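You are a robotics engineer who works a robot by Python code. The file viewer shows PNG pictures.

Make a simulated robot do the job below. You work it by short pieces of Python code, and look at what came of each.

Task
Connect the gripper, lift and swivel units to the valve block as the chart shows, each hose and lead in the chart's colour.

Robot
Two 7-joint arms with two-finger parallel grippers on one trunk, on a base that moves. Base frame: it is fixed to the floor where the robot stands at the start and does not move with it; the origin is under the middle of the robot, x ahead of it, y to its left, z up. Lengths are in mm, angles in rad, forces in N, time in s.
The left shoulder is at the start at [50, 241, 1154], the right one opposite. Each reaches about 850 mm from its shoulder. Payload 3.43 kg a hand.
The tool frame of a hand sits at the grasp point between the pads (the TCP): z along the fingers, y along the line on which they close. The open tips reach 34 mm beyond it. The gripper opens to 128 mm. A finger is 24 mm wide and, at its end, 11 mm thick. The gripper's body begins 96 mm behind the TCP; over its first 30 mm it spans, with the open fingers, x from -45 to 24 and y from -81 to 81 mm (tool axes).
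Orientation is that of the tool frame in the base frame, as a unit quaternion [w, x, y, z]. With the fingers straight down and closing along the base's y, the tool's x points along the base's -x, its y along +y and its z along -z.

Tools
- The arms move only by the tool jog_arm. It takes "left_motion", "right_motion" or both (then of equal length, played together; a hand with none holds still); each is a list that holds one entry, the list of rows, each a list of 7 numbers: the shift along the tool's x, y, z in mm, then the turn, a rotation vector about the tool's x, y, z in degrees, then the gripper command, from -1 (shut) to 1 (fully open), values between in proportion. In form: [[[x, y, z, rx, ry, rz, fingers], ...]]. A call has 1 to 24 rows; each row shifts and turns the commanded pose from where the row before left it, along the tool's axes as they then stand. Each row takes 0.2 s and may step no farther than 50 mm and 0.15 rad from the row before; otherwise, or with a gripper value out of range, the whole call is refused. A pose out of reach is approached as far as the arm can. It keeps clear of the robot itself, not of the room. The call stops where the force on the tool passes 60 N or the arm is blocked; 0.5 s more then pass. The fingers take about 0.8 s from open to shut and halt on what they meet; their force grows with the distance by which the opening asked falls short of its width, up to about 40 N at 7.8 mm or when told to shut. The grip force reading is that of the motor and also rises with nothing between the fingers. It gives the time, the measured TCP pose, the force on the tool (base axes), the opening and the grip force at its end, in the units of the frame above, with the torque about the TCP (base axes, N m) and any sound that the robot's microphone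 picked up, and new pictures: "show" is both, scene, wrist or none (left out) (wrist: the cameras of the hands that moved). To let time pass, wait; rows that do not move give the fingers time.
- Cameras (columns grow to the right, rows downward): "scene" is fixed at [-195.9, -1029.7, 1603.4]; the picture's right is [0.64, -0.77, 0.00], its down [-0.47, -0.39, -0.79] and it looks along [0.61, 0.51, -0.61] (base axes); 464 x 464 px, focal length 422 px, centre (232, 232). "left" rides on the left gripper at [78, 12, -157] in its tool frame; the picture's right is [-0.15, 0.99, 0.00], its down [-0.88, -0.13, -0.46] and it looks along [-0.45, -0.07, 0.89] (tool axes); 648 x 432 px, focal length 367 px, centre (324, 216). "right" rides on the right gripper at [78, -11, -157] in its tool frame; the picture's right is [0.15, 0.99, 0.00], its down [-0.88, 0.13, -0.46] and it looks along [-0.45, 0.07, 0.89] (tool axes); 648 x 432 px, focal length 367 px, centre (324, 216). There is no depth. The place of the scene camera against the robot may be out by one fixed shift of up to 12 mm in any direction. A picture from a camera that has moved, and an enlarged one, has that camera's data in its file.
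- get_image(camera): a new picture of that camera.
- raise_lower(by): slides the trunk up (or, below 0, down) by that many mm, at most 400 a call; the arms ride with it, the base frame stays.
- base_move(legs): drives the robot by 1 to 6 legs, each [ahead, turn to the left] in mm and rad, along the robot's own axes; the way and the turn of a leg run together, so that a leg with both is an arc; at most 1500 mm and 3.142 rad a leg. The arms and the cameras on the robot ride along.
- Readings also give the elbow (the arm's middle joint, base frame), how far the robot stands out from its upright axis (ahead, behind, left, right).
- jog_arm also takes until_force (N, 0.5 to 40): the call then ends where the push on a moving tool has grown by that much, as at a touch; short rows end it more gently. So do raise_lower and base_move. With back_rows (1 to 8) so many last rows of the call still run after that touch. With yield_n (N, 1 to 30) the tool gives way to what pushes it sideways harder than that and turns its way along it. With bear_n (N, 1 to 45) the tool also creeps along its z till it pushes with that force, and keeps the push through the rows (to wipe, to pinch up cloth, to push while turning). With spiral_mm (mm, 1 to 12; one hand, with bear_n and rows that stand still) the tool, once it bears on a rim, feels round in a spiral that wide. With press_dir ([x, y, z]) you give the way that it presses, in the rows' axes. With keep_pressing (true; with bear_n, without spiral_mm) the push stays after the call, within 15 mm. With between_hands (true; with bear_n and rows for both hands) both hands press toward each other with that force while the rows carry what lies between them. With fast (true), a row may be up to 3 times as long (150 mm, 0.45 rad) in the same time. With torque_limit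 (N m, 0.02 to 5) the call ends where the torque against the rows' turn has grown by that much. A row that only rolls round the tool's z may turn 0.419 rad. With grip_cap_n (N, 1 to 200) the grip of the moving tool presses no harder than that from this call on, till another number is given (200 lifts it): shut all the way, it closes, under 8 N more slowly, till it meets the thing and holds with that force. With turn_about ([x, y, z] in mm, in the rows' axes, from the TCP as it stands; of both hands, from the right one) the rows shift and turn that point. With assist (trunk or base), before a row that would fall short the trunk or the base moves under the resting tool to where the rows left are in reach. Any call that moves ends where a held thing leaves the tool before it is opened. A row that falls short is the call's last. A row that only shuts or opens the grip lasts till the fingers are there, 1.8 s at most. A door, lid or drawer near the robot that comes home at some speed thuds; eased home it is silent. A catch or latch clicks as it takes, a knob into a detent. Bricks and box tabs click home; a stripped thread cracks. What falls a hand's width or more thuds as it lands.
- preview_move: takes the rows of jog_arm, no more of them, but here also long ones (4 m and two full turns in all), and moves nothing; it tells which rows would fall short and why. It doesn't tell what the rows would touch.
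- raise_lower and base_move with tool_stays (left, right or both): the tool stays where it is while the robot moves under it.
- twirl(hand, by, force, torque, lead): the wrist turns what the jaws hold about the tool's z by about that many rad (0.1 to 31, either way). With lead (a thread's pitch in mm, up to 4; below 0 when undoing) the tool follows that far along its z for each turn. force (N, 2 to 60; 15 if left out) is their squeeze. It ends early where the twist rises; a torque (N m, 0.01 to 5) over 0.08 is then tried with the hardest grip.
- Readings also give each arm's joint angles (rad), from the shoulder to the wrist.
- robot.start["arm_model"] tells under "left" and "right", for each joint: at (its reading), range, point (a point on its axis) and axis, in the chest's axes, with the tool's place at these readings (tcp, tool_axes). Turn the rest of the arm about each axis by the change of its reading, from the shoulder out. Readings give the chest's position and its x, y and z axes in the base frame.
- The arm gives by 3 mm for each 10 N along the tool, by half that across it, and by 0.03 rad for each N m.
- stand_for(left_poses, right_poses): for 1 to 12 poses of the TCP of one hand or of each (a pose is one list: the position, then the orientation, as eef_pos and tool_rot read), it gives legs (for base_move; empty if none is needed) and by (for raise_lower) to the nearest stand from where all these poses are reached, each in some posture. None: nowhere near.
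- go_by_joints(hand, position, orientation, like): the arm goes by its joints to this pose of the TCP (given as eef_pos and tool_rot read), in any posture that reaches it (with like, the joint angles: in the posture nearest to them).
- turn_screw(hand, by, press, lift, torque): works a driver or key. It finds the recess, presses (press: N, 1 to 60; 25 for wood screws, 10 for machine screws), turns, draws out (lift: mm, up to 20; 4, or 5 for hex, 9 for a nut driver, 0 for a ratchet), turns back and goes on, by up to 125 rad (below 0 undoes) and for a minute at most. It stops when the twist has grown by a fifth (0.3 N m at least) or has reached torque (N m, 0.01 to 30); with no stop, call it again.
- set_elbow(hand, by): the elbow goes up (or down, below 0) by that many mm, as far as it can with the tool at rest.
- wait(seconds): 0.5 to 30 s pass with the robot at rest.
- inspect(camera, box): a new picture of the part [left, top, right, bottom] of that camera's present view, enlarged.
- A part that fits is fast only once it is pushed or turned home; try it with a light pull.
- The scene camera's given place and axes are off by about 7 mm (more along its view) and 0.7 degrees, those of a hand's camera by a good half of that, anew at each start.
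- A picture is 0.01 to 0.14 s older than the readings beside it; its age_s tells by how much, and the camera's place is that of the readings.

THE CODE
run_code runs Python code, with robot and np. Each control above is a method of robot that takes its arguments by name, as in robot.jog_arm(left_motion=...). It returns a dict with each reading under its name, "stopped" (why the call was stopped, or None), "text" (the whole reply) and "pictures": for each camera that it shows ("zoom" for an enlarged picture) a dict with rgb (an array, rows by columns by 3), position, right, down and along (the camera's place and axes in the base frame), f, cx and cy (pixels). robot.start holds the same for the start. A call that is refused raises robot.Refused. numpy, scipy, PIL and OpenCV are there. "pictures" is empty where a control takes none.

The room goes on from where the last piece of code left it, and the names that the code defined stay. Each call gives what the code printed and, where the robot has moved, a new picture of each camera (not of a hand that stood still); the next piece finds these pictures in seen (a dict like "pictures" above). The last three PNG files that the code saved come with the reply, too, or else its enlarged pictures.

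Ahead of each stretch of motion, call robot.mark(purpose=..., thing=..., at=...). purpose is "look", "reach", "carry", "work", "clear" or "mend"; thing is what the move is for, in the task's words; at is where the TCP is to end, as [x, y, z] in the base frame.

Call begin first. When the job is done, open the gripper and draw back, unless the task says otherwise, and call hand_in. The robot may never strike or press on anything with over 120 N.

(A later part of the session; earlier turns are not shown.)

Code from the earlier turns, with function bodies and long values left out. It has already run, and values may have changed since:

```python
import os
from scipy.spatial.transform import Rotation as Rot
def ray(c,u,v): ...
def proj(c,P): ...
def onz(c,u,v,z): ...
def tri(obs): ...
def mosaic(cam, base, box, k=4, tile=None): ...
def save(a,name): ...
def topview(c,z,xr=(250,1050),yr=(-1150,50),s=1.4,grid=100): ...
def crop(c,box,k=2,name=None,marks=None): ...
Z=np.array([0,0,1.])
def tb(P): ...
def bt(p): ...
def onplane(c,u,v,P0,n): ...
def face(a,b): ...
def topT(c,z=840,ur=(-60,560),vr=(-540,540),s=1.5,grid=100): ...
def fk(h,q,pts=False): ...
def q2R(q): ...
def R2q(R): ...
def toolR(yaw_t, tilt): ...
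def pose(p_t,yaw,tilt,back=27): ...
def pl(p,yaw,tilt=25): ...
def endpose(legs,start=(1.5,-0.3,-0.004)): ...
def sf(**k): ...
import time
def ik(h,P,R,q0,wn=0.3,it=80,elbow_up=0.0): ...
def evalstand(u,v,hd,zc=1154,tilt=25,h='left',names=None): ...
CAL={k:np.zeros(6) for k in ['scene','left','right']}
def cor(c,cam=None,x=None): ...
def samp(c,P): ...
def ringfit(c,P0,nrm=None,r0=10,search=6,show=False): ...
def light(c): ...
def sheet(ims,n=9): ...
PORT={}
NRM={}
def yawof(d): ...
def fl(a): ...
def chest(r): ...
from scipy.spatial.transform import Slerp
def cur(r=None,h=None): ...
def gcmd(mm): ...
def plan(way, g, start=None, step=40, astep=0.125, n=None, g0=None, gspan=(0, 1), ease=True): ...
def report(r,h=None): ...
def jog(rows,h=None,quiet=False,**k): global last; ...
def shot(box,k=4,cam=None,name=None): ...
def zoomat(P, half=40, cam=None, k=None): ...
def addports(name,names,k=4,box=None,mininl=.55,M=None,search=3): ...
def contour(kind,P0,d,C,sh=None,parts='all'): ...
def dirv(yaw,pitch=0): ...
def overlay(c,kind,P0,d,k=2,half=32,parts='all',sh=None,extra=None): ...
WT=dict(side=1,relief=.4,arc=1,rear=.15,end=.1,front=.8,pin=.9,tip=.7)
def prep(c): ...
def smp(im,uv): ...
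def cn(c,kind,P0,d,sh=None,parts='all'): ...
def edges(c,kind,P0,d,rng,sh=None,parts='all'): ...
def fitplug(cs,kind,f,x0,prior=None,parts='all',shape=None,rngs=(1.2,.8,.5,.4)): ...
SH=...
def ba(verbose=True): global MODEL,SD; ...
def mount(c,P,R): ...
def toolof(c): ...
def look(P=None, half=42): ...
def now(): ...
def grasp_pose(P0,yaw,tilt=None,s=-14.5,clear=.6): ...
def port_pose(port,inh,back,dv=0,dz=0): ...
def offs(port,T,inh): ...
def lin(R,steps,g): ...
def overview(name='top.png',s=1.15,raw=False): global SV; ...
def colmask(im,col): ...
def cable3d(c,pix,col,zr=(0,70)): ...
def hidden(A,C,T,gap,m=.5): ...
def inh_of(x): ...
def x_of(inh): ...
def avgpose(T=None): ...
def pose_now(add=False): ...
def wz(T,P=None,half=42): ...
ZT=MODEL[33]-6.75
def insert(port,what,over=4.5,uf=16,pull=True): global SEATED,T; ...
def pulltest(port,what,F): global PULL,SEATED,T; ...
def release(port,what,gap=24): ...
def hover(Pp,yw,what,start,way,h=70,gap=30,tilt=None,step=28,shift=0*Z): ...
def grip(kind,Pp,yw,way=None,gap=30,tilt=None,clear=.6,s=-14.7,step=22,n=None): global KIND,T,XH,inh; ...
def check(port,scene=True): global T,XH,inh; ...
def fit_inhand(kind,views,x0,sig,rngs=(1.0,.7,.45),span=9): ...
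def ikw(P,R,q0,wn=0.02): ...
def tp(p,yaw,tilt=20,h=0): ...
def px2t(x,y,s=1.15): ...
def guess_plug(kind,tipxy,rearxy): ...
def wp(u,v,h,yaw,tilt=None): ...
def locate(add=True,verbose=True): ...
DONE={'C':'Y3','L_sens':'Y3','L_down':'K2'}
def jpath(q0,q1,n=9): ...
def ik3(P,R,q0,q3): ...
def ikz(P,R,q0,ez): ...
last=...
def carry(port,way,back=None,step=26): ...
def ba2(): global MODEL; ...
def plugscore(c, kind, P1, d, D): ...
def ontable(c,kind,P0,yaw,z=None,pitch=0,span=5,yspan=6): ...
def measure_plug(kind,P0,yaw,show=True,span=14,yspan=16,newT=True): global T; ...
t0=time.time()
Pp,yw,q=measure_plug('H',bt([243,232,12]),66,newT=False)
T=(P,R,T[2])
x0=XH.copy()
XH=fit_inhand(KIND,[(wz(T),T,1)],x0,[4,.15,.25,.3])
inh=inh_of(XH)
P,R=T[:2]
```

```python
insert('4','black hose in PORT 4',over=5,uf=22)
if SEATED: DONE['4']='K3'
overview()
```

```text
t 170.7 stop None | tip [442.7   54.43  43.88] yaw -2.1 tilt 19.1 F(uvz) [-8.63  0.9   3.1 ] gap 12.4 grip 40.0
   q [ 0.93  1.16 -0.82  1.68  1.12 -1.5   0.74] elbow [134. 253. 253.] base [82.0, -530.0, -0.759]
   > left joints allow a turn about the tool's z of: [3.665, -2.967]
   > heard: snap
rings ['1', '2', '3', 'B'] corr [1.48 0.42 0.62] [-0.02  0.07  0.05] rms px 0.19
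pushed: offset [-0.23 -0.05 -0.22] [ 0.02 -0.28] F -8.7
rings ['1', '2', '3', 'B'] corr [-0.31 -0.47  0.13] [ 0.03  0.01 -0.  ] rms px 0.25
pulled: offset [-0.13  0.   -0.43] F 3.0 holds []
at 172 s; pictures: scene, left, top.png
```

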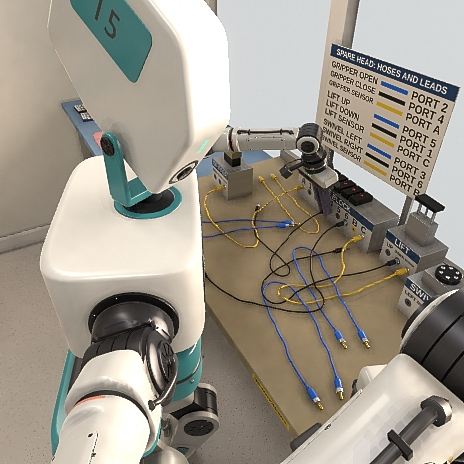

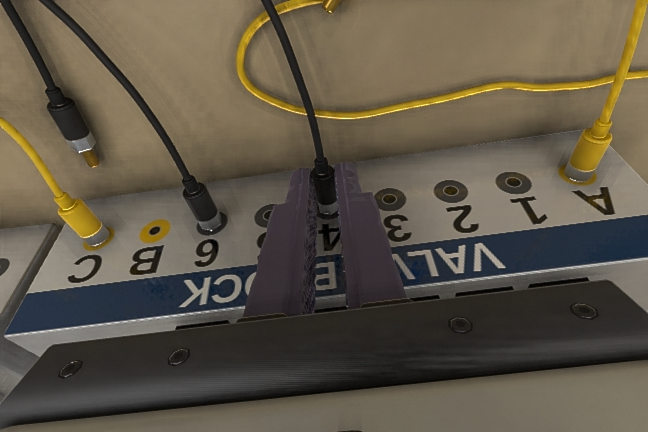

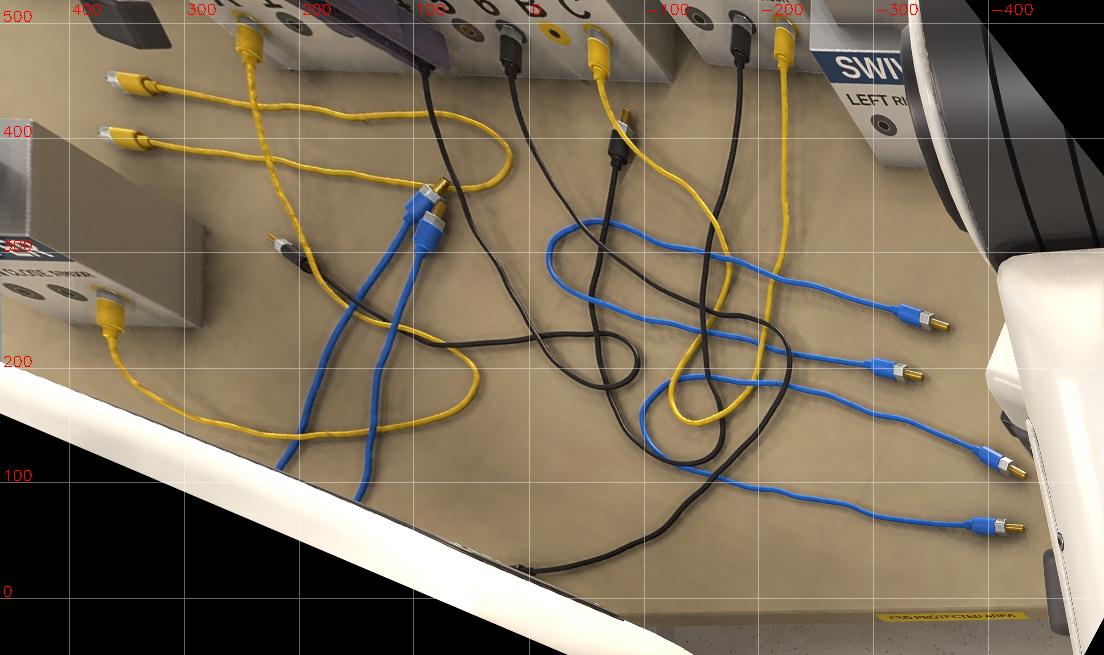

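```python
Pp,yw=guess_plug('H',(440,203),(421,261))
st,up=release('4','black hose in PORT 4',gap=22)
hover(Pp,yw,'blue hose for GRIPPER OPEN - PORT 2, first plug',st,[up],h=66,step=28,gap=30)
T=pose_now(add=True)
M=shot([220,30,460,260],k=4,name='c1.png');cM=cor(M,x=CAL['left']+T[2])
```

```text
scene: [330.98  81.34  12.13] -24.0 1.31
t 175.7 stop None | tip [297.13  95.7   72.21] yaw -23.8 tilt 19.3 F(uvz) [ 0.31 -0.52  0.7 ] gap 30.2 grip 0.0
   q [ 0.76  1.84 -0.86  2.21  1.54 -1.07  0.45] elbow [ -1. 334. 382.] base [82.0, -530.0, -0.759]
   > left joints allow a turn about the tool's z of: [3.316, -2.443]
rings ['1', '2'] corr [ 0.65 -0.76 -0.07] [ 0.05  0.05 -0.02] rms px 0.10
at 176 s; pictures: scene, left, c1.png
```

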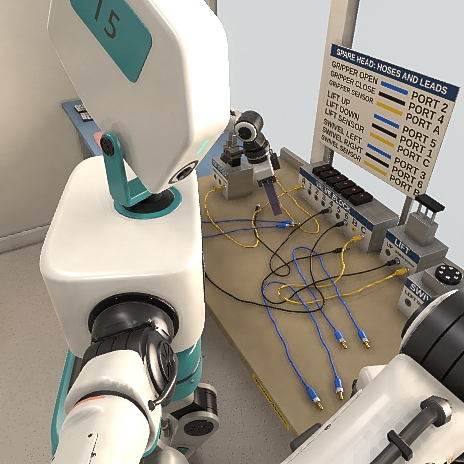

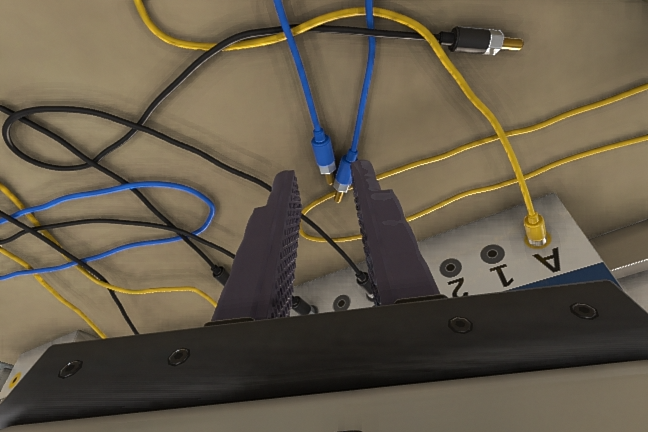

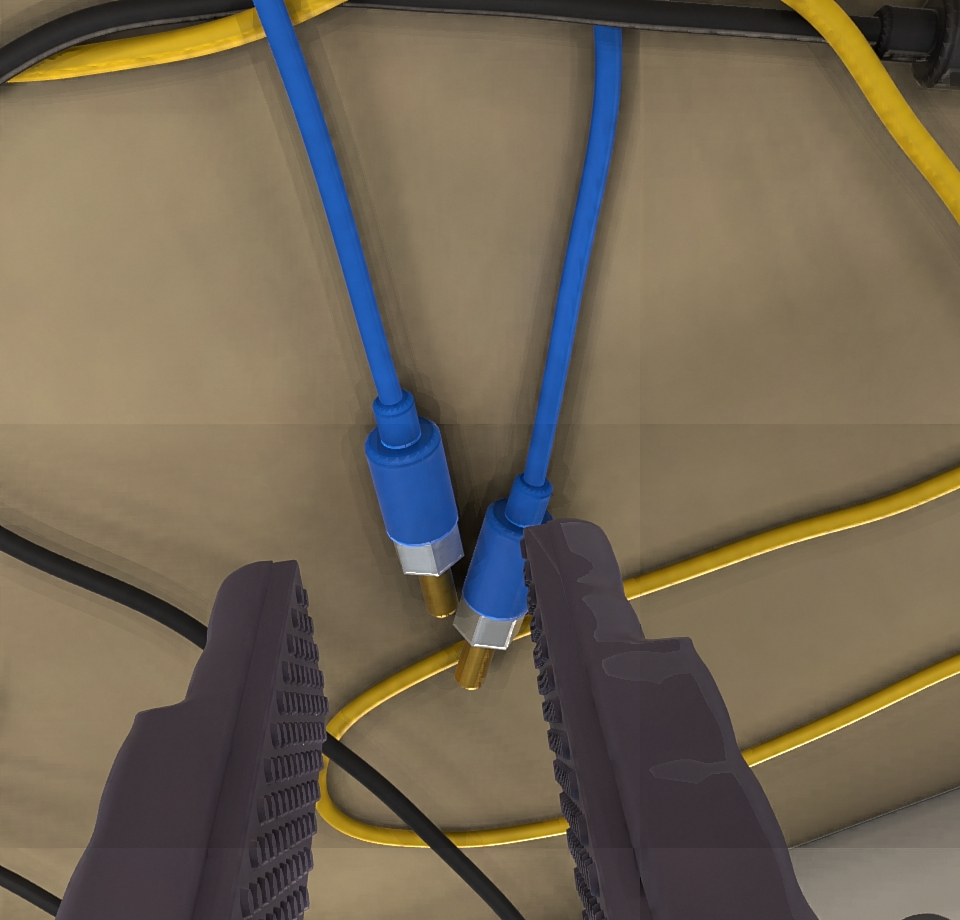

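```python
Pp,yw,q=ontable(cM,'H',Pp,yw);print(tb(Pp),yw,q)
pa=onz(cM,470,687,MODEL[33]);pb=onz(cM,533,483,MODEL[33]);d=(pa-pb)/np.linalg.norm(pa-pb);PA=ontable(cM,'H',pa-d*14.6,yawof(d));print(tb(PA[0]),PA[1:])
d=dirv(yw);t=np.cross(Z,d)
for s in (-60,-45,-35,-28,0): w=PA[0]+dirv(PA[1])*s-Pp;print(s,round(w@d,1),round(w@t,1))
Pg,Rg=grasp_pose(Pp,yw,s=-34,clear=1.3)
rows=plan([(Pg-Rg[:,2]*25,Rg),(Pg,Rg)],gcmd(18),start=T[:2],step=18,g0=gcmd(30),gspan=(0,.3))+[[0,0,0,0,0,0,gcmd(g)] for g in (18,25,32,39,44,44)]
jog(rows)
Pp,yw,q=measure_plug('H',Pp,yw,span=5)
```

```text
[331.35  81.3   12.13] -18.072366449173735 1.1607681864001969
[353.47  80.13  12.13] (np.float64(-43.30131432243459), 1.1354422866086527)
-60 -32.9 31.3
-45 -19.3 24.9
-35 -10.3 20.7
-28 -3.9 17.7
0 21.4 5.7
t 178.4 stop None | tip [298.35  91.41  10.95] yaw -18.4 tilt 20.0 F(uvz) [ 0.64  1.11 -0.5 ] gap 44.1 grip 0.1
   q [ 0.66  1.77 -0.97  2.22  1.28 -0.95  0.68] elbow [ 20. 332. 365.] base [82.0, -530.0, -0.759]
   > left joints allow a turn about the tool's z of: [3.665, -2.269]
plug [331.24  79.91  12.13] yaw -20.6 q 1.21
at 179 s; pictures: scene, left, c3.png
```

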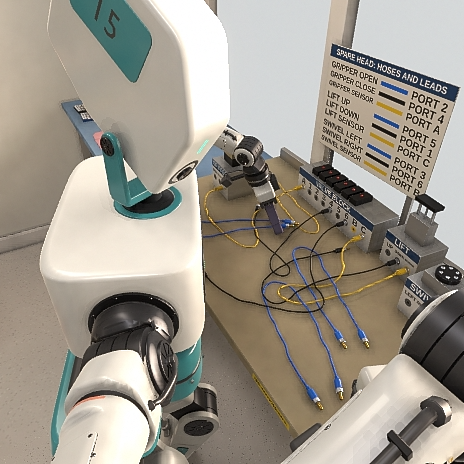

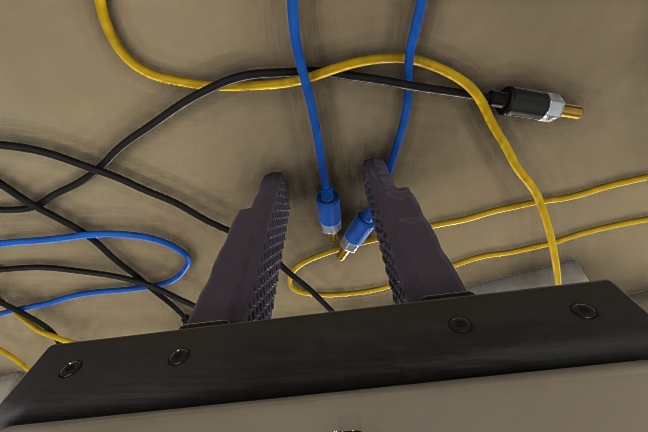

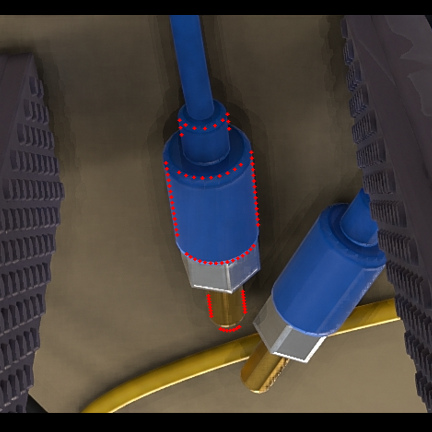

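```python
Pg,Rg=grasp_pose(Pp,yw,s=-16,clear=.6)
grip('H',Pp,yw,way=[(T[0]*.75+Pg*.25+Z*.3,Rg)],gap=18,clear=.6,s=-16,n=7,step=7)
```

```text
t 181.0 stop None | tip [317.12  86.34  11.07] yaw -20.5 tilt 20.1 F(uvz) [-0.39  0.17  2.4 ] gap 12.5 grip 40.3
   q [ 0.67  1.7  -0.94  2.15  1.3  -0.99  0.61] elbow [ 30. 326. 351.] base [82.0, -530.0, -0.759]
   > left joints allow a turn about the tool's z of: [3.491, -2.269]
in hand: expected [26.98  5.05 20.23 -0.1 ] fit [28.    5.04 20.37  0.03] [-16.01   0.03  39.02]
at 181 s; pictures: scene, left, c2.png
```

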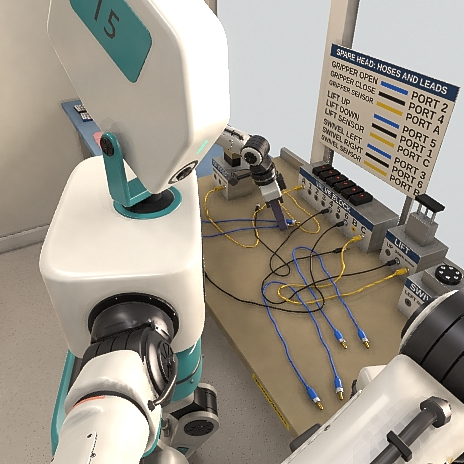

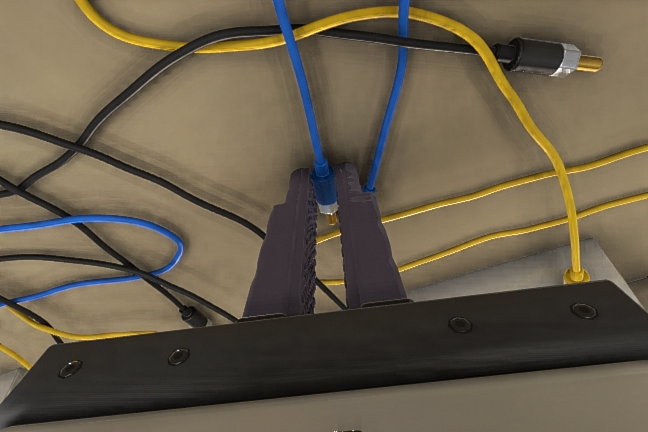

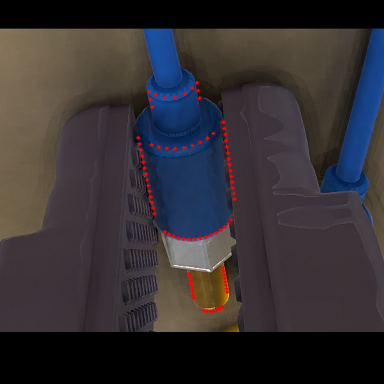

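```python
def settle_inh(h=5.5):
    global XH,inh
    x0=XH.copy();x0[1]=h;XH=fit_inhand(KIND,[(wz(T),T,1)],x0,[4,.15,.25,.3],span=3);inh=inh_of(XH);print(XH)
settle_inh()
P,R=T[:2]
robot.mark(purpose='carry',thing='blue hose to GRIPPER OPEN',at=fl(port_pose('G_open',inh,0)[0]))
carry('G_open',[wp(312,88,45,-20),wp(262,150,135,-12),wp(195,270,150,0),wp(180,365,95,3)],step=30)
check('G_open')
```

```text
[27.55  5.5  20.51  0.07]
t 185.0 stop None | tip [203.29 388.37  42.61] yaw -1.7 tilt 20.3 F(uvz) [-0.26  0.11 -0.7 ] gap 12.4 grip 40.3
   q [ 1.36  2.35 -1.61  1.85  1.73 -0.99 -0.2 ] elbow [-176.  329.  358.] base [82.0, -530.0, -0.759]
   > left joints allow a turn about the tool's z of: [2.793, -3.84]
rings ['G_open'] corr [ 0.21 -1.23  0.03] [ 0.04  0.01 -0.  ] rms px 0.07
in hand before [27.55  5.5  20.51  0.07] now [27.36  5.79 20.86 -0.01]
offset [-23.07   1.21  -2.25] [ 0.07 -0.53]
at 185 s; pictures: scene, left, c1.png
```

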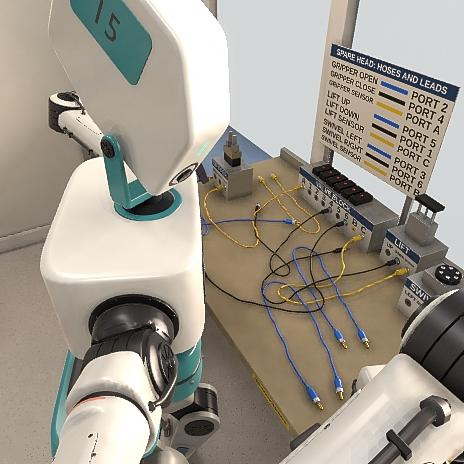

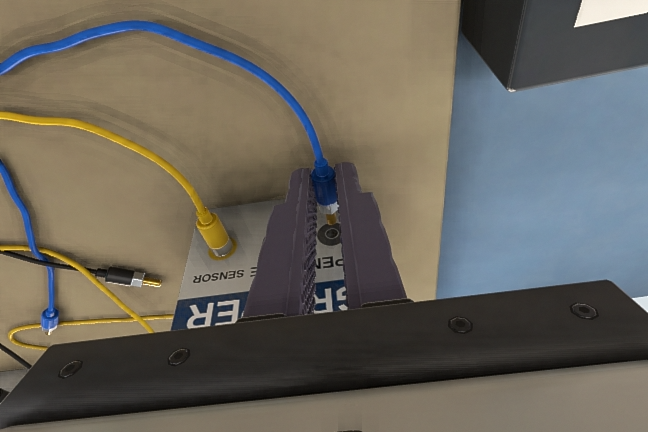

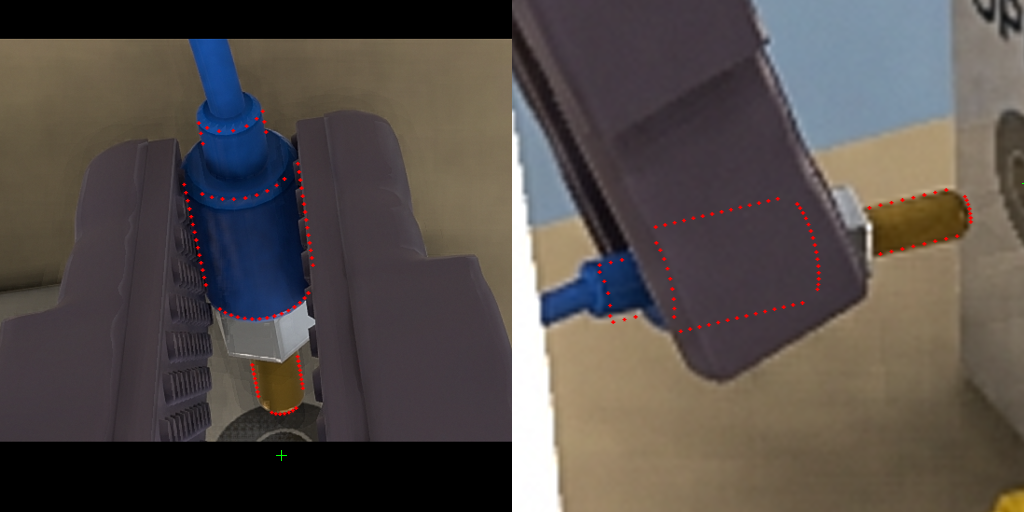

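```python
P,R=T[:2];cw=wz(T);cs=cor(zoomat(P+R@inh[0]-R@inh[1]*10,half=38.7,cam='scene'))
XH=fit_inhand(KIND,[(cw,T,1),(cs,T,1.2)],XH+[0,.6,1.2,0],[3,.6,1.2,.3],span=1);inh=inh_of(XH);print(XH,offs('G_open',T,inh))
save(np.hstack([overlay(k,KIND,P+R@inh[0],R@inh[1],k=2,half=36,extra=np.array([PORT['G_open']])) for k in (cw,cs)]),'c1.png')
```

```text
[27.13  6.56 22.3   0.  ] (array([-23.15,   1.22,  -2.17]), array([ 0.07, -1.96]))
at 185 s; pictures: c1.png
```

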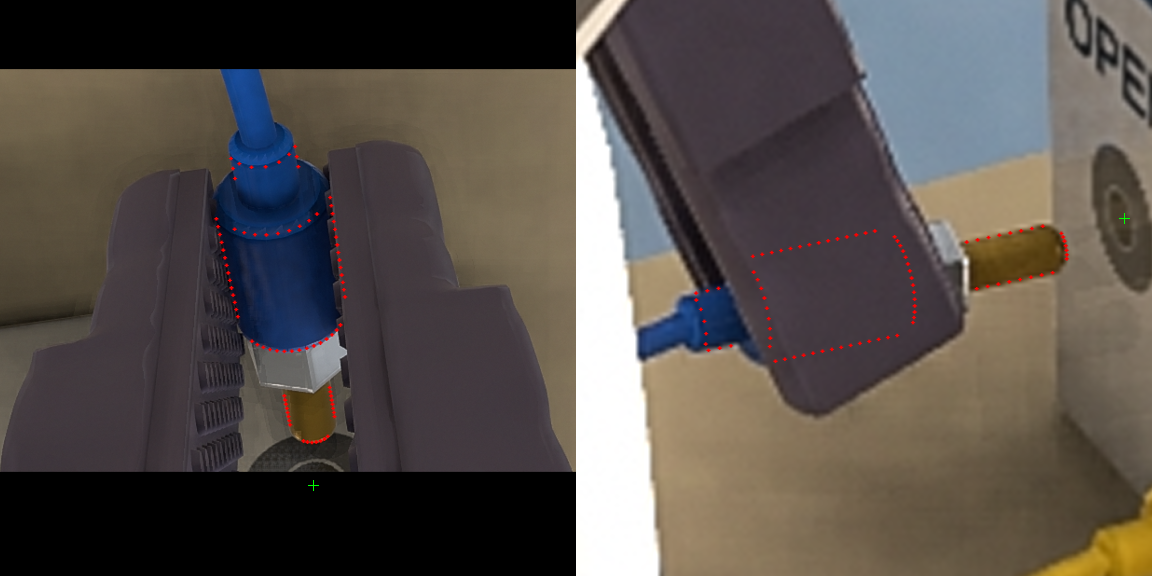

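```python
def insert(port,what,over=5,uf=22,pull=True):
    global T,SEATED
    n=NRM[port];sp=SH[KIND]['sp']
    robot.mark(purpose='work',thing='push '+what+' home',at=fl(port_pose(port,inh,0)[0]))
    P1,R1=port_pose(port,inh,sp+3.5);P0,R0=T[:2]
    Pm=P0+(P1-P0)*.75-n*((P1-P0)@n)*.2;Rm=Slerp([0,1],Rot.from_matrix([R0,R1]))(.75).as_matrix()
    rows=[]
    for (a,Ra),(b,Rb_) in [((P0,R0),(Pm,Rm)),((Pm,Rm),(P1,R1))]: rows.append(fl(Ra.T@(b-a))+fl(np.degrees(Rot.from_matrix(Ra.T@Rb_).as_rotvec()))+[-1])
    rest=sp+3.5+over;k=int(np.ceil((rest-6)/2.4));rows+=lin(R1,[n*(rest-6)/k]*k+[n*1.5,n*1.3,n*1.2,n*1.,n*1.],-1)
    r=jog(rows,until_force=uf)
    T=pose_now();o2,a2=offs(port,T,inh);F=np.array(r['left_force'])@n;print('pushed: offset',o2,a2,'F',round(F,1))
    SEATED='snap' in r['text'] or 'click' in r['text']
    if SEATED and pull and o2[0]>-1.8: pulltest(port,what,F)
    else: SEATED=False
insert('G_open','blue hose in GRIPPER OPEN')
if SEATED: DONE['G_open']='B1'
overview()
```

```text
t 188.3 stop None | tip [226.07 387.27  44.23] yaw -1.7 tilt 21.8 F(uvz) [-9.95  0.16  0.  ] gap 12.4 grip 40.0
   q [ 1.36  2.3  -1.61  1.81  1.73 -0.98 -0.18] elbow [-162.  334.  356.] base [82.0, -530.0, -0.759]
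   > left joints allow a turn about the tool's z of: [2.793, -3.84]
   > heard: snap
rings [] corr [0. 0. 0.] [0. 0. 0.] None
pushed: offset [0.73 0.47 0.63] [ 0.12 -0.52] F -10.0
rings [] corr [0. 0. 0.] [0. 0. 0.] None
pulled: offset [0.86 0.19 0.54] F 2.8 holds []
at 189 s; pictures: scene, left, top.png
```

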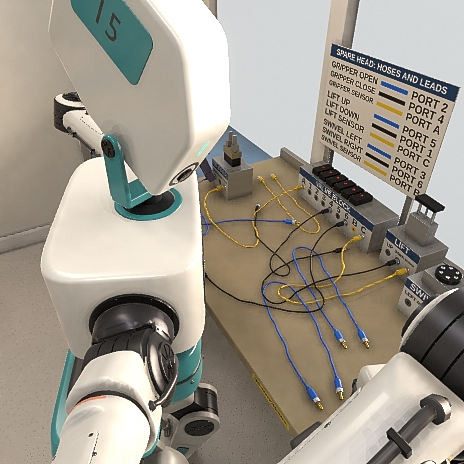

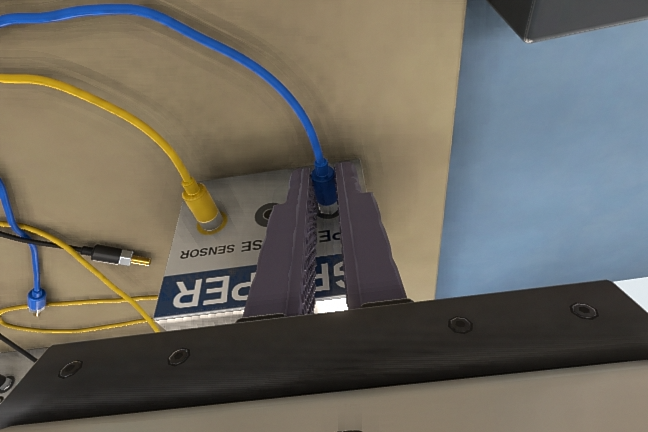

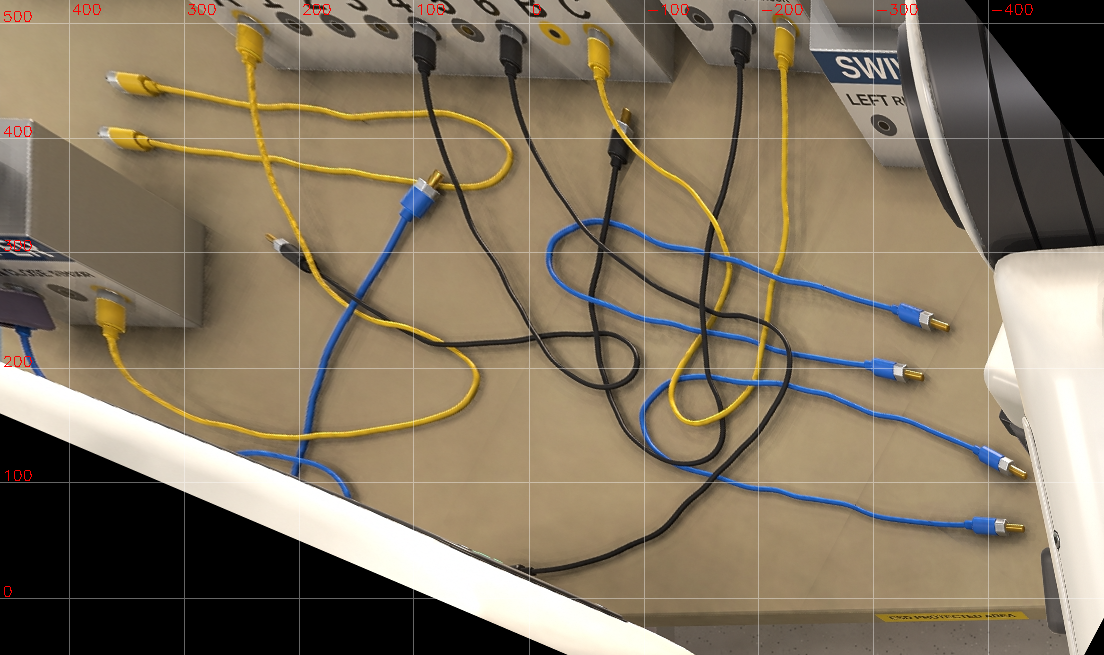

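```python
Pp,yw=guess_plug('H',(441,172),(404,219))
st,up=release('G_open','blue hose in GRIPPER OPEN',gap=24)
hover(Pp,yw,'blue hose for PORT 2, second plug',st,[up,wp(192,310,108,-5),wp(225,215,108,-22)],h=64,step=35,gap=26)
Pp,yw,q=measure_plug('H',Pp,yw,span=8,yspan=8)
cs=cor(zoomat(Pp,half=38.7,cam='scene'));cw=wz(T,Pp-dirv(yw)*12,half=52)
f=lambda x:(np.array(x[:3]),dirv(x[3],x[4]))
x,q=fitplug([cw,cs],'H',f,[*Pp,yw,2]);print(tb(x[:3]),x[3:],q)
save(np.hstack([overlay(k,'H',*f(x),k=1.6,half=38) for k in (cw,cs)]),'c3.png')
```

```text
scene: [358.48  85.02  12.13] -44.1 1.33
t 194.0 stop None | tip [330.98 108.24  70.69] yaw -44.3 tilt 19.7 F(uvz) [ 0.6   0.67 -0.7 ] gap 25.3 grip 0.0
   q [ 1.12  1.73 -1.16  1.97  1.68 -1.18 -0.15] elbow [ 10. 331. 338.] base [82.0, -530.0, -0.759]
   > left joints allow a turn about the tool's z of: [2.793, -3.142]
rings ['1', '2', '3'] corr [ 0.46 -1.57 -0.28] [ 0.04  0.04 -0.03] rms px 0.14
plug [358.58  84.99  12.13] yaw -39.3 q 1.38
[358.31  85.18  12.43] [-39.22   0.12] 0.8662790697674418
at 194 s; pictures: scene, left, c3.png
```

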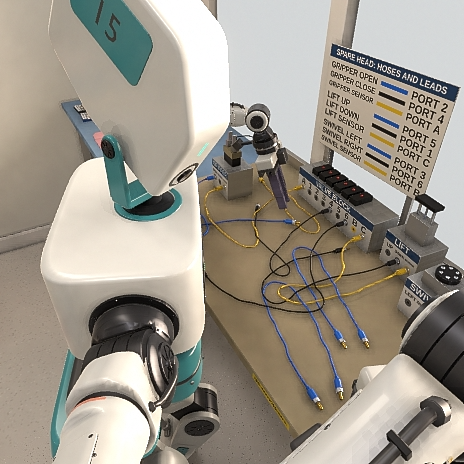

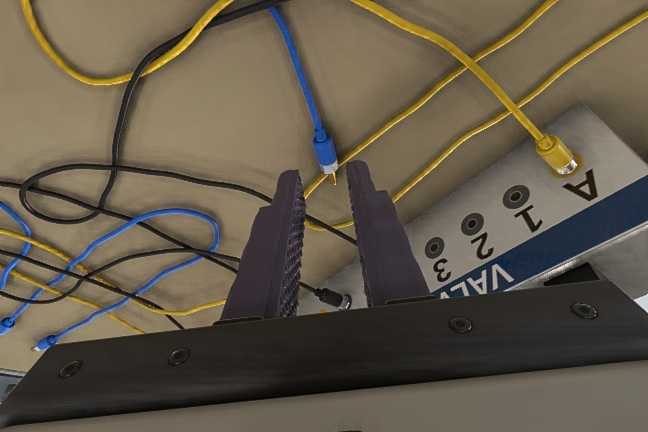

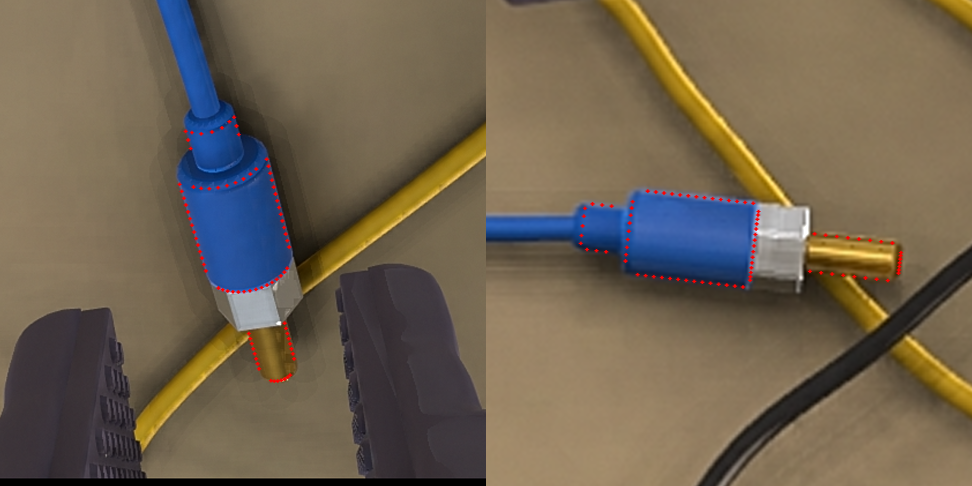

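```python
grip('H',Pp,yw,gap=20,clear=.6,s=-15.2)
Fz=last['left_force'][2]
assert Fz<7 and 11.5<last['left_finger_gap']<13.5 and 24<XH[0]<30
def check(port,scene=True,sig=(3,.5,1.0,.3)):
    global T,inh,XH
    T=pose_now(add=True);P,R=T[:2];c=wz(T,half=46);vs=[(c,T,1)]
    cs=cor(zoomat(P+R@inh[0]-R@inh[1]*6,half=38.7,cam='scene'))
    if scene: vs.append((cs,T,1.1))
    x=fit_inhand(KIND,vs,XH,list(sig) if scene else [3,.15,.25,.3],span=4);print('in hand before',XH,'now',x);XH=x;inh=inh_of(x)
    print('offset',*offs(port,T,inh))
    save(np.hstack([overlay(k,KIND,P+R@inh[0],R@inh[1],k=1.7,half=37,extra=np.array([PORT[port]])) for k in (c,cs)]),'c1.png')
settle_inh(5.6)
P,R=T[:2]
robot.mark(purpose='carry',thing='blue hose to valve block PORT 2',at=fl(port_pose('2',inh,0)[0]))
carry('2',[wp(348,98,32,-36),wp(388,122,45,-10)],step=22)
check('2')
```

```text
t 196.0 stop None | tip [345.64  93.26  11.7 ] yaw -39.3 tilt 20.3 F(uvz) [1.19 0.25 2.4 ] gap 11.9 grip 40.4
   q [ 1.03  1.65 -1.24  1.95  1.53 -1.01  0.01] elbow [ 34. 330. 328.] base [82.0, -530.0, -0.759]
   > left joints allow a turn about the tool's z of: [2.967, -2.967]
rings ['1', '2'] corr [ 1.35 -1.01 -0.15] [ 0.04  0.05 -0.03] rms px 0.09
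in hand: expected [27.47  5.41 20.24 -0.1 ] fit [27.74  5.42 20.25  0.01] [-15.9    0.01  38.51]
[27.57  5.6  20.27  0.03]
t 198.3 stop None | tip [421.79 125.46  43.57] yaw -2.3 tilt 20.1 F(uvz) [-0.23 -1.06 -0.8 ] gap 11.9 grip 39.8
   q [ 1.08  1.45 -1.11  1.77  1.29 -1.28  0.68] elbow [ 84. 303. 302.] base [82.0, -530.0, -0.759]
   > left joints allow a turn about the tool's z of: [3.665, -2.269]
rings ['1', '5', 'B'] corr [-0.04 -0.87  0.73] [ 0.04  0.01 -0.02] rms px 0.09
in hand before [27.57  5.6  20.27  0.03] now [26.9   5.74 19.64 -0.03]
offset [-24.93  -1.25  -1.27] [-0.26  0.66]
at 199 s; pictures: scene, left, c2.png, c1.png
```

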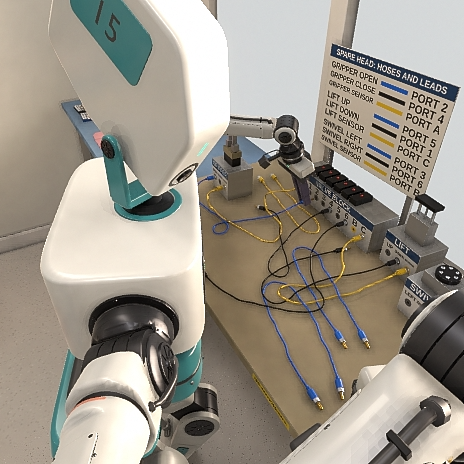

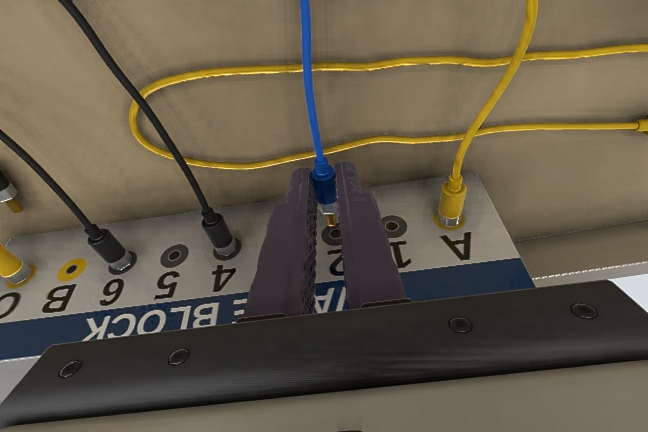

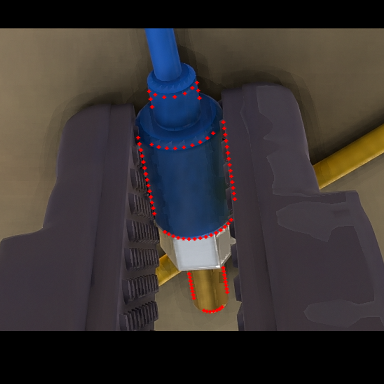

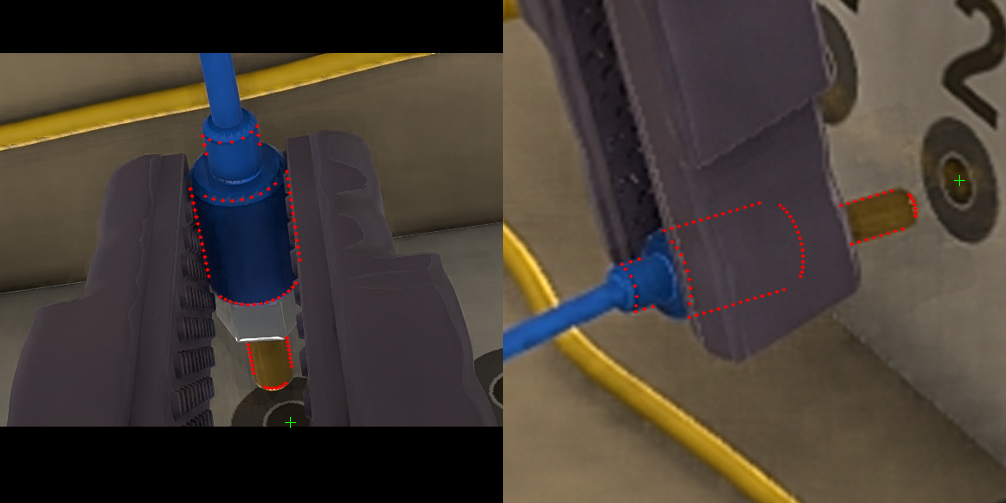

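```python
insert('2','blue hose in PORT 2')
if SEATED: DONE['2']='B1'
overview()
```

```text
t 202.1 stop None | tip [446.28 125.31  45.75] yaw -1.9 tilt 18.5 F(uvz) [-11.61  -0.81  -1.  ] gap 11.9 grip 40.5
   q [ 1.14  1.36 -1.13  1.62  1.31 -1.33  0.6 ] elbow [107. 288. 292.] base [81.9, -530.0, -0.759]
   > left joints allow a turn about the tool's z of: [3.491, -2.269]
   > heard: snap
rings ['1', '5', 'B'] corr [0.52 0.04 0.08] [-0.01  0.02 -0.08] rms px 0.13
pushed: offset [-0.28 -0.02  0.07] [ 0.13 -1.16] F -11.6
rings ['1', '5', 'B'] corr [ 2.7  -0.36  0.61] [ 0.02  0.08 -0.02] rms px 0.05
pulled: offset [-0.14 -0.03 -0.25] F 3.8 holds []
at 203 s; pictures: scene, left, top.png
```

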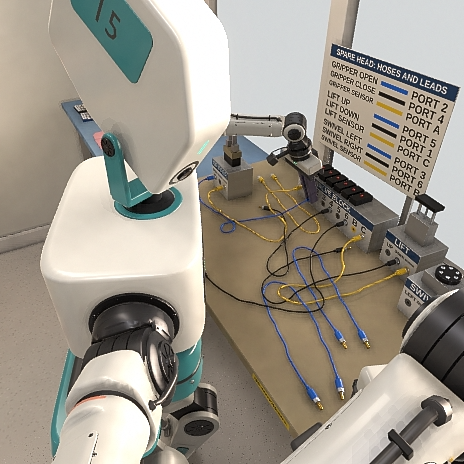

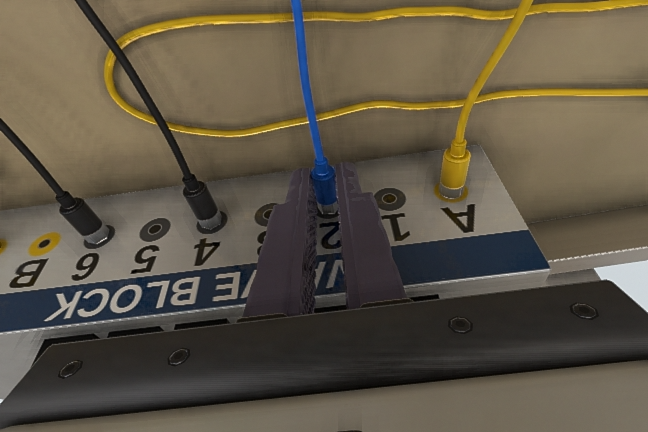

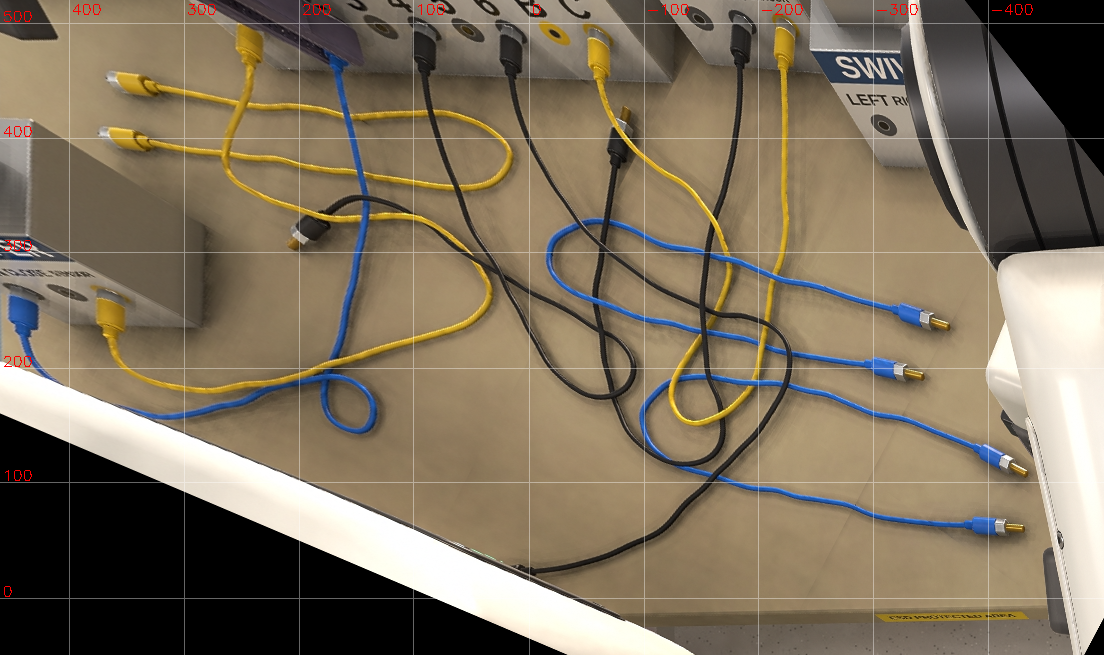

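```python
Pp,yw=guess_plug('H',(626,108),(615,168))
st,up=release('2','blue hose in PORT 2',gap=22)
hover(Pp,yw,'black hose for PORT 1, second plug',st,[up,wp(385,30,92,-6)],h=72,step=35,gap=20,shift=-dirv(yw)*22)
T=pose_now(add=True)
M=shot([200,40,460,280],k=4,name='c1.png');cM=cor(M,x=CAL['left']+T[2]);overview('c3.png');os.remove('c3.png')
Pp,yw,q=ontable(cM,'H',Pp,yw);print(tb(Pp),yw,q)
```

```text
scene: [411.57 -80.3   12.13] -7.8 0.94
t 206.9 stop None | tip [350.05 -71.43  78.57] yaw -7.7 tilt 19.6 F(uvz) [ 0.09 -0.5  -0.7 ] gap 20.1 grip 0.1
   q [ 1.25  1.05 -1.14  2.04  1.18 -1.64  1.15] elbow [169. 217. 272.] base [82.0, -530.0, -0.759]
   > left joints allow a turn about the tool's z of: [4.189, -1.92]
rings ['3', '5', 'S_left'] corr [ 0.64 -0.14 -0.24] [ 0.01  0.01 -0.01] rms px 0.21
[411.15 -82.21  12.13] -11.242689094392961 1.091849311384646
at 207 s; pictures: scene, left, c1.png
```

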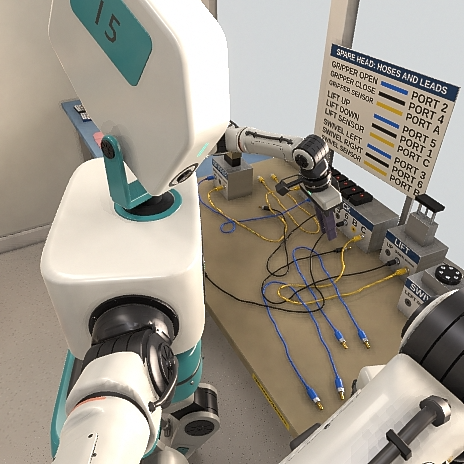

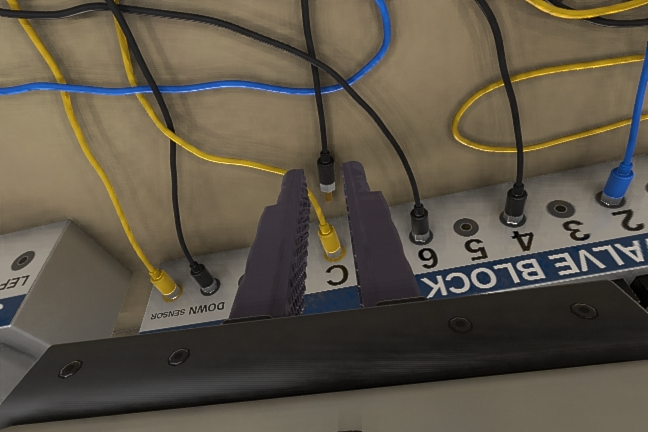

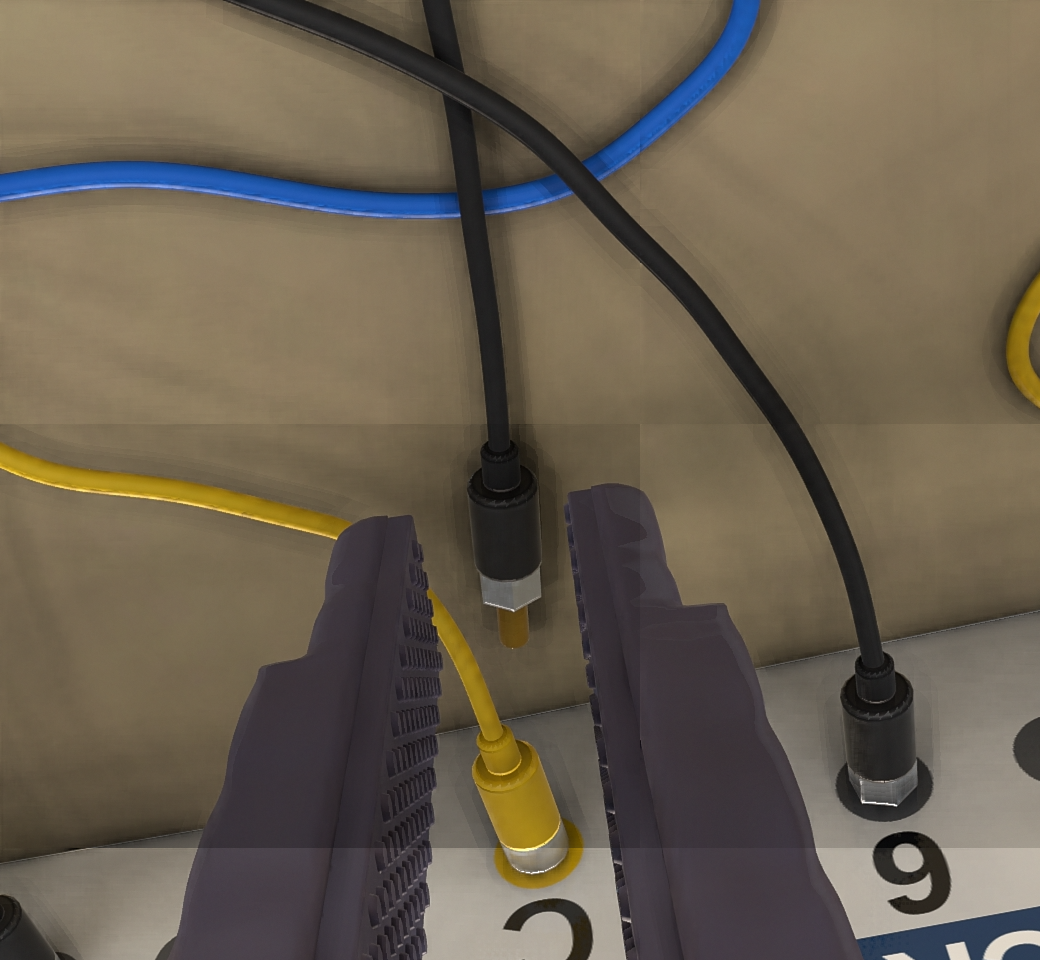

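```python
d=dirv(yw);t=np.cross(Z,d)
for (u,v) in [(490,730),(465,650),(437,600),(340,530),(250,505),(100,482)]:
    print((u,v),[[h,round((onz(cM,u,v,ZT+h)-Pp)@d),round((onz(cM,u,v,ZT+h)-Pp)@t)] for h in (20,30,40)])
cable3d(cM,[(465,650),(437,600),(340,530),(250,505),(100,482)],'Y')
for (u,v) in [(640,245),(730,350),(810,470)]:
    print('K1F',(u,v),[[h,round((onz(cM,u,v,ZT+h)-Pp)@d),round((onz(cM,u,v,ZT+h)-Pp)@t)] for h in (10,20,30)])
```

```text
(490, 730) [[20, 28, -7], [30, 17, -7], [40, 6, -7]]
(465, 650) [[20, 3, -10], [30, -7, -10], [40, -16, -10]]
(437, 600) [[20, -11, -15], [30, -20, -14], [40, -29, -13]]
(340, 530) [[20, -30, -30], [30, -39, -29], [40, -47, -28]]
(250, 505) [[20, -38, -45], [30, -46, -43], [40, -54, -41]]
(100, 482) [[20, -46, -70], [30, -54, -67], [40, -61, -64]]
(465, 650) [[414.0, -94.0, 18.0], [401.0, -90.0, 32.0]]
(437, 600) [[393.0, -93.0, 26.0]]
(340, 530) [[379.0, -107.0, 16.0], [376.0, -106.0, 20.0], [373.0, -105.0, 23.0]]
(250, 505) [[364.0, -119.0, 21.0]]
(100, 482) [[350.0, -140.0, 24.0]]
K1F (640, 245) [[10, -76, 26], [20, -82, 25], [30, -87, 24]]
K1F (730, 350) [[10, -54, 42], [20, -61, 40], [30, -67, 38]]
K1F (810, 470) [[10, -26, 58], [20, -34, 55], [30, -42, 53]]
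at 207 s; pictures: none, as the robot has not moved
```

```python
yw=-10.5
Pb_,Rg=grasp_pose(Pp,yw,s=-43,clear=1.6);Pg,Rg=grasp_pose(Pp,yw,s=-15.5,clear=.6)
jog(plan([(Pb_-Rg[:,2]*25,Rg),(Pb_,Rg)],gcmd(21),start=T[:2],step=18),quiet=True)
Pp2,yw2,q=measure_plug('H',Pp,yw,span=4,show=False)
if q>.9 and abs(yw2-yw)<5: Pp,yw=Pp2,yw2
Pg,Rg=grasp_pose(Pp,yw,s=-15.5,clear=.6)
grip('H',Pp,yw,way=[(T[0]*.5+Pg*.5+Z*.4,Rg)],gap=21,clear=.6,s=-15.5,n=6,step=8)
```

```text
rings ['5'] corr [ 1.89 -1.39 -0.24] [ 0.04  0.06 -0.03] rms px 0.10
plug [411.31 -81.92  12.13] yaw -11.4 q 1.14
t 210.4 stop None | tip [394.97 -79.56  10.51] yaw -11.8 tilt 19.8 F(uvz) [-0.21 -0.83 -0.4 ] gap 12.0 grip 40.1
   q [ 1.14  1.   -1.19  1.85  1.07 -1.44  0.97] elbow [171. 209. 248.] base [82.0, -530.0, -0.759]
   > left joints allow a turn about the tool's z of: [4.014, -2.094]
rings ['5'] corr [ 0.04 -0.42  0.02] [ 0.02  0.   -0.01] rms px 0.04
in hand: expected [28.88  4.97 19.87 -0.1 ] fit [28.99  5.03 19.75  0.01] [-16.99   0.01  39.06]
at 211 s; pictures: scene, left, c2.png
```

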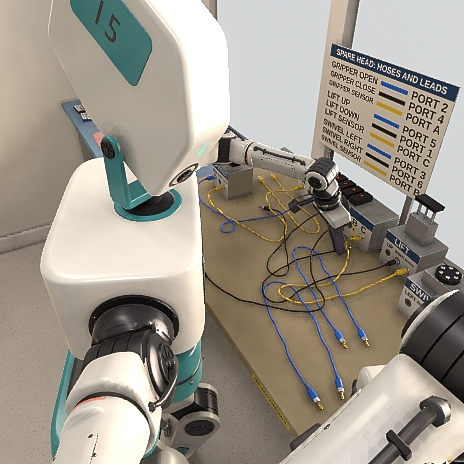

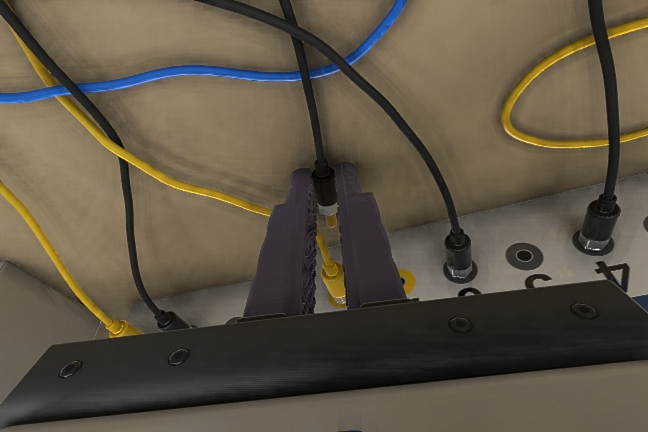

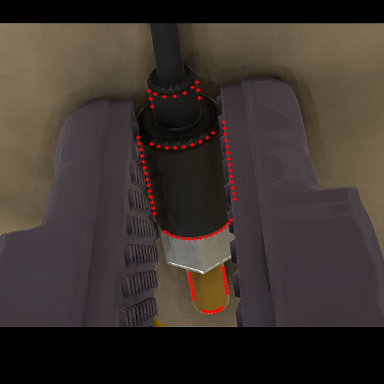

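```python
settle_inh(5.3)
P,R=T[:2]
robot.mark(purpose='carry',thing='black hose to valve block PORT 1',at=fl(port_pose('1',inh,0)[0]))
jog(plan([wp(384,-64,16,-10),wp(374,-52,72,-2),wp(380,15,88,14),wp(390,85,85,16)],-1,start=T[:2],step=18))
overview()
```

```text
[28.69  5.32 19.62  0.04]
t 214.0 stop None | tip [390.05  83.33  90.34] yaw 16.1 tilt 19.9 F(uvz) [ 0.02  0.76 -0.4 ] gap 11.7 grip 39.7
   q [ 1.18  1.35 -1.04  1.93  1.21 -1.6   1.18] elbow [109. 284. 301.] base [82.0, -530.0, -0.759]
   > left joints allow a turn about the tool's z of: [4.189, -1.745]
at 214 s; pictures: scene, left, top.png
```

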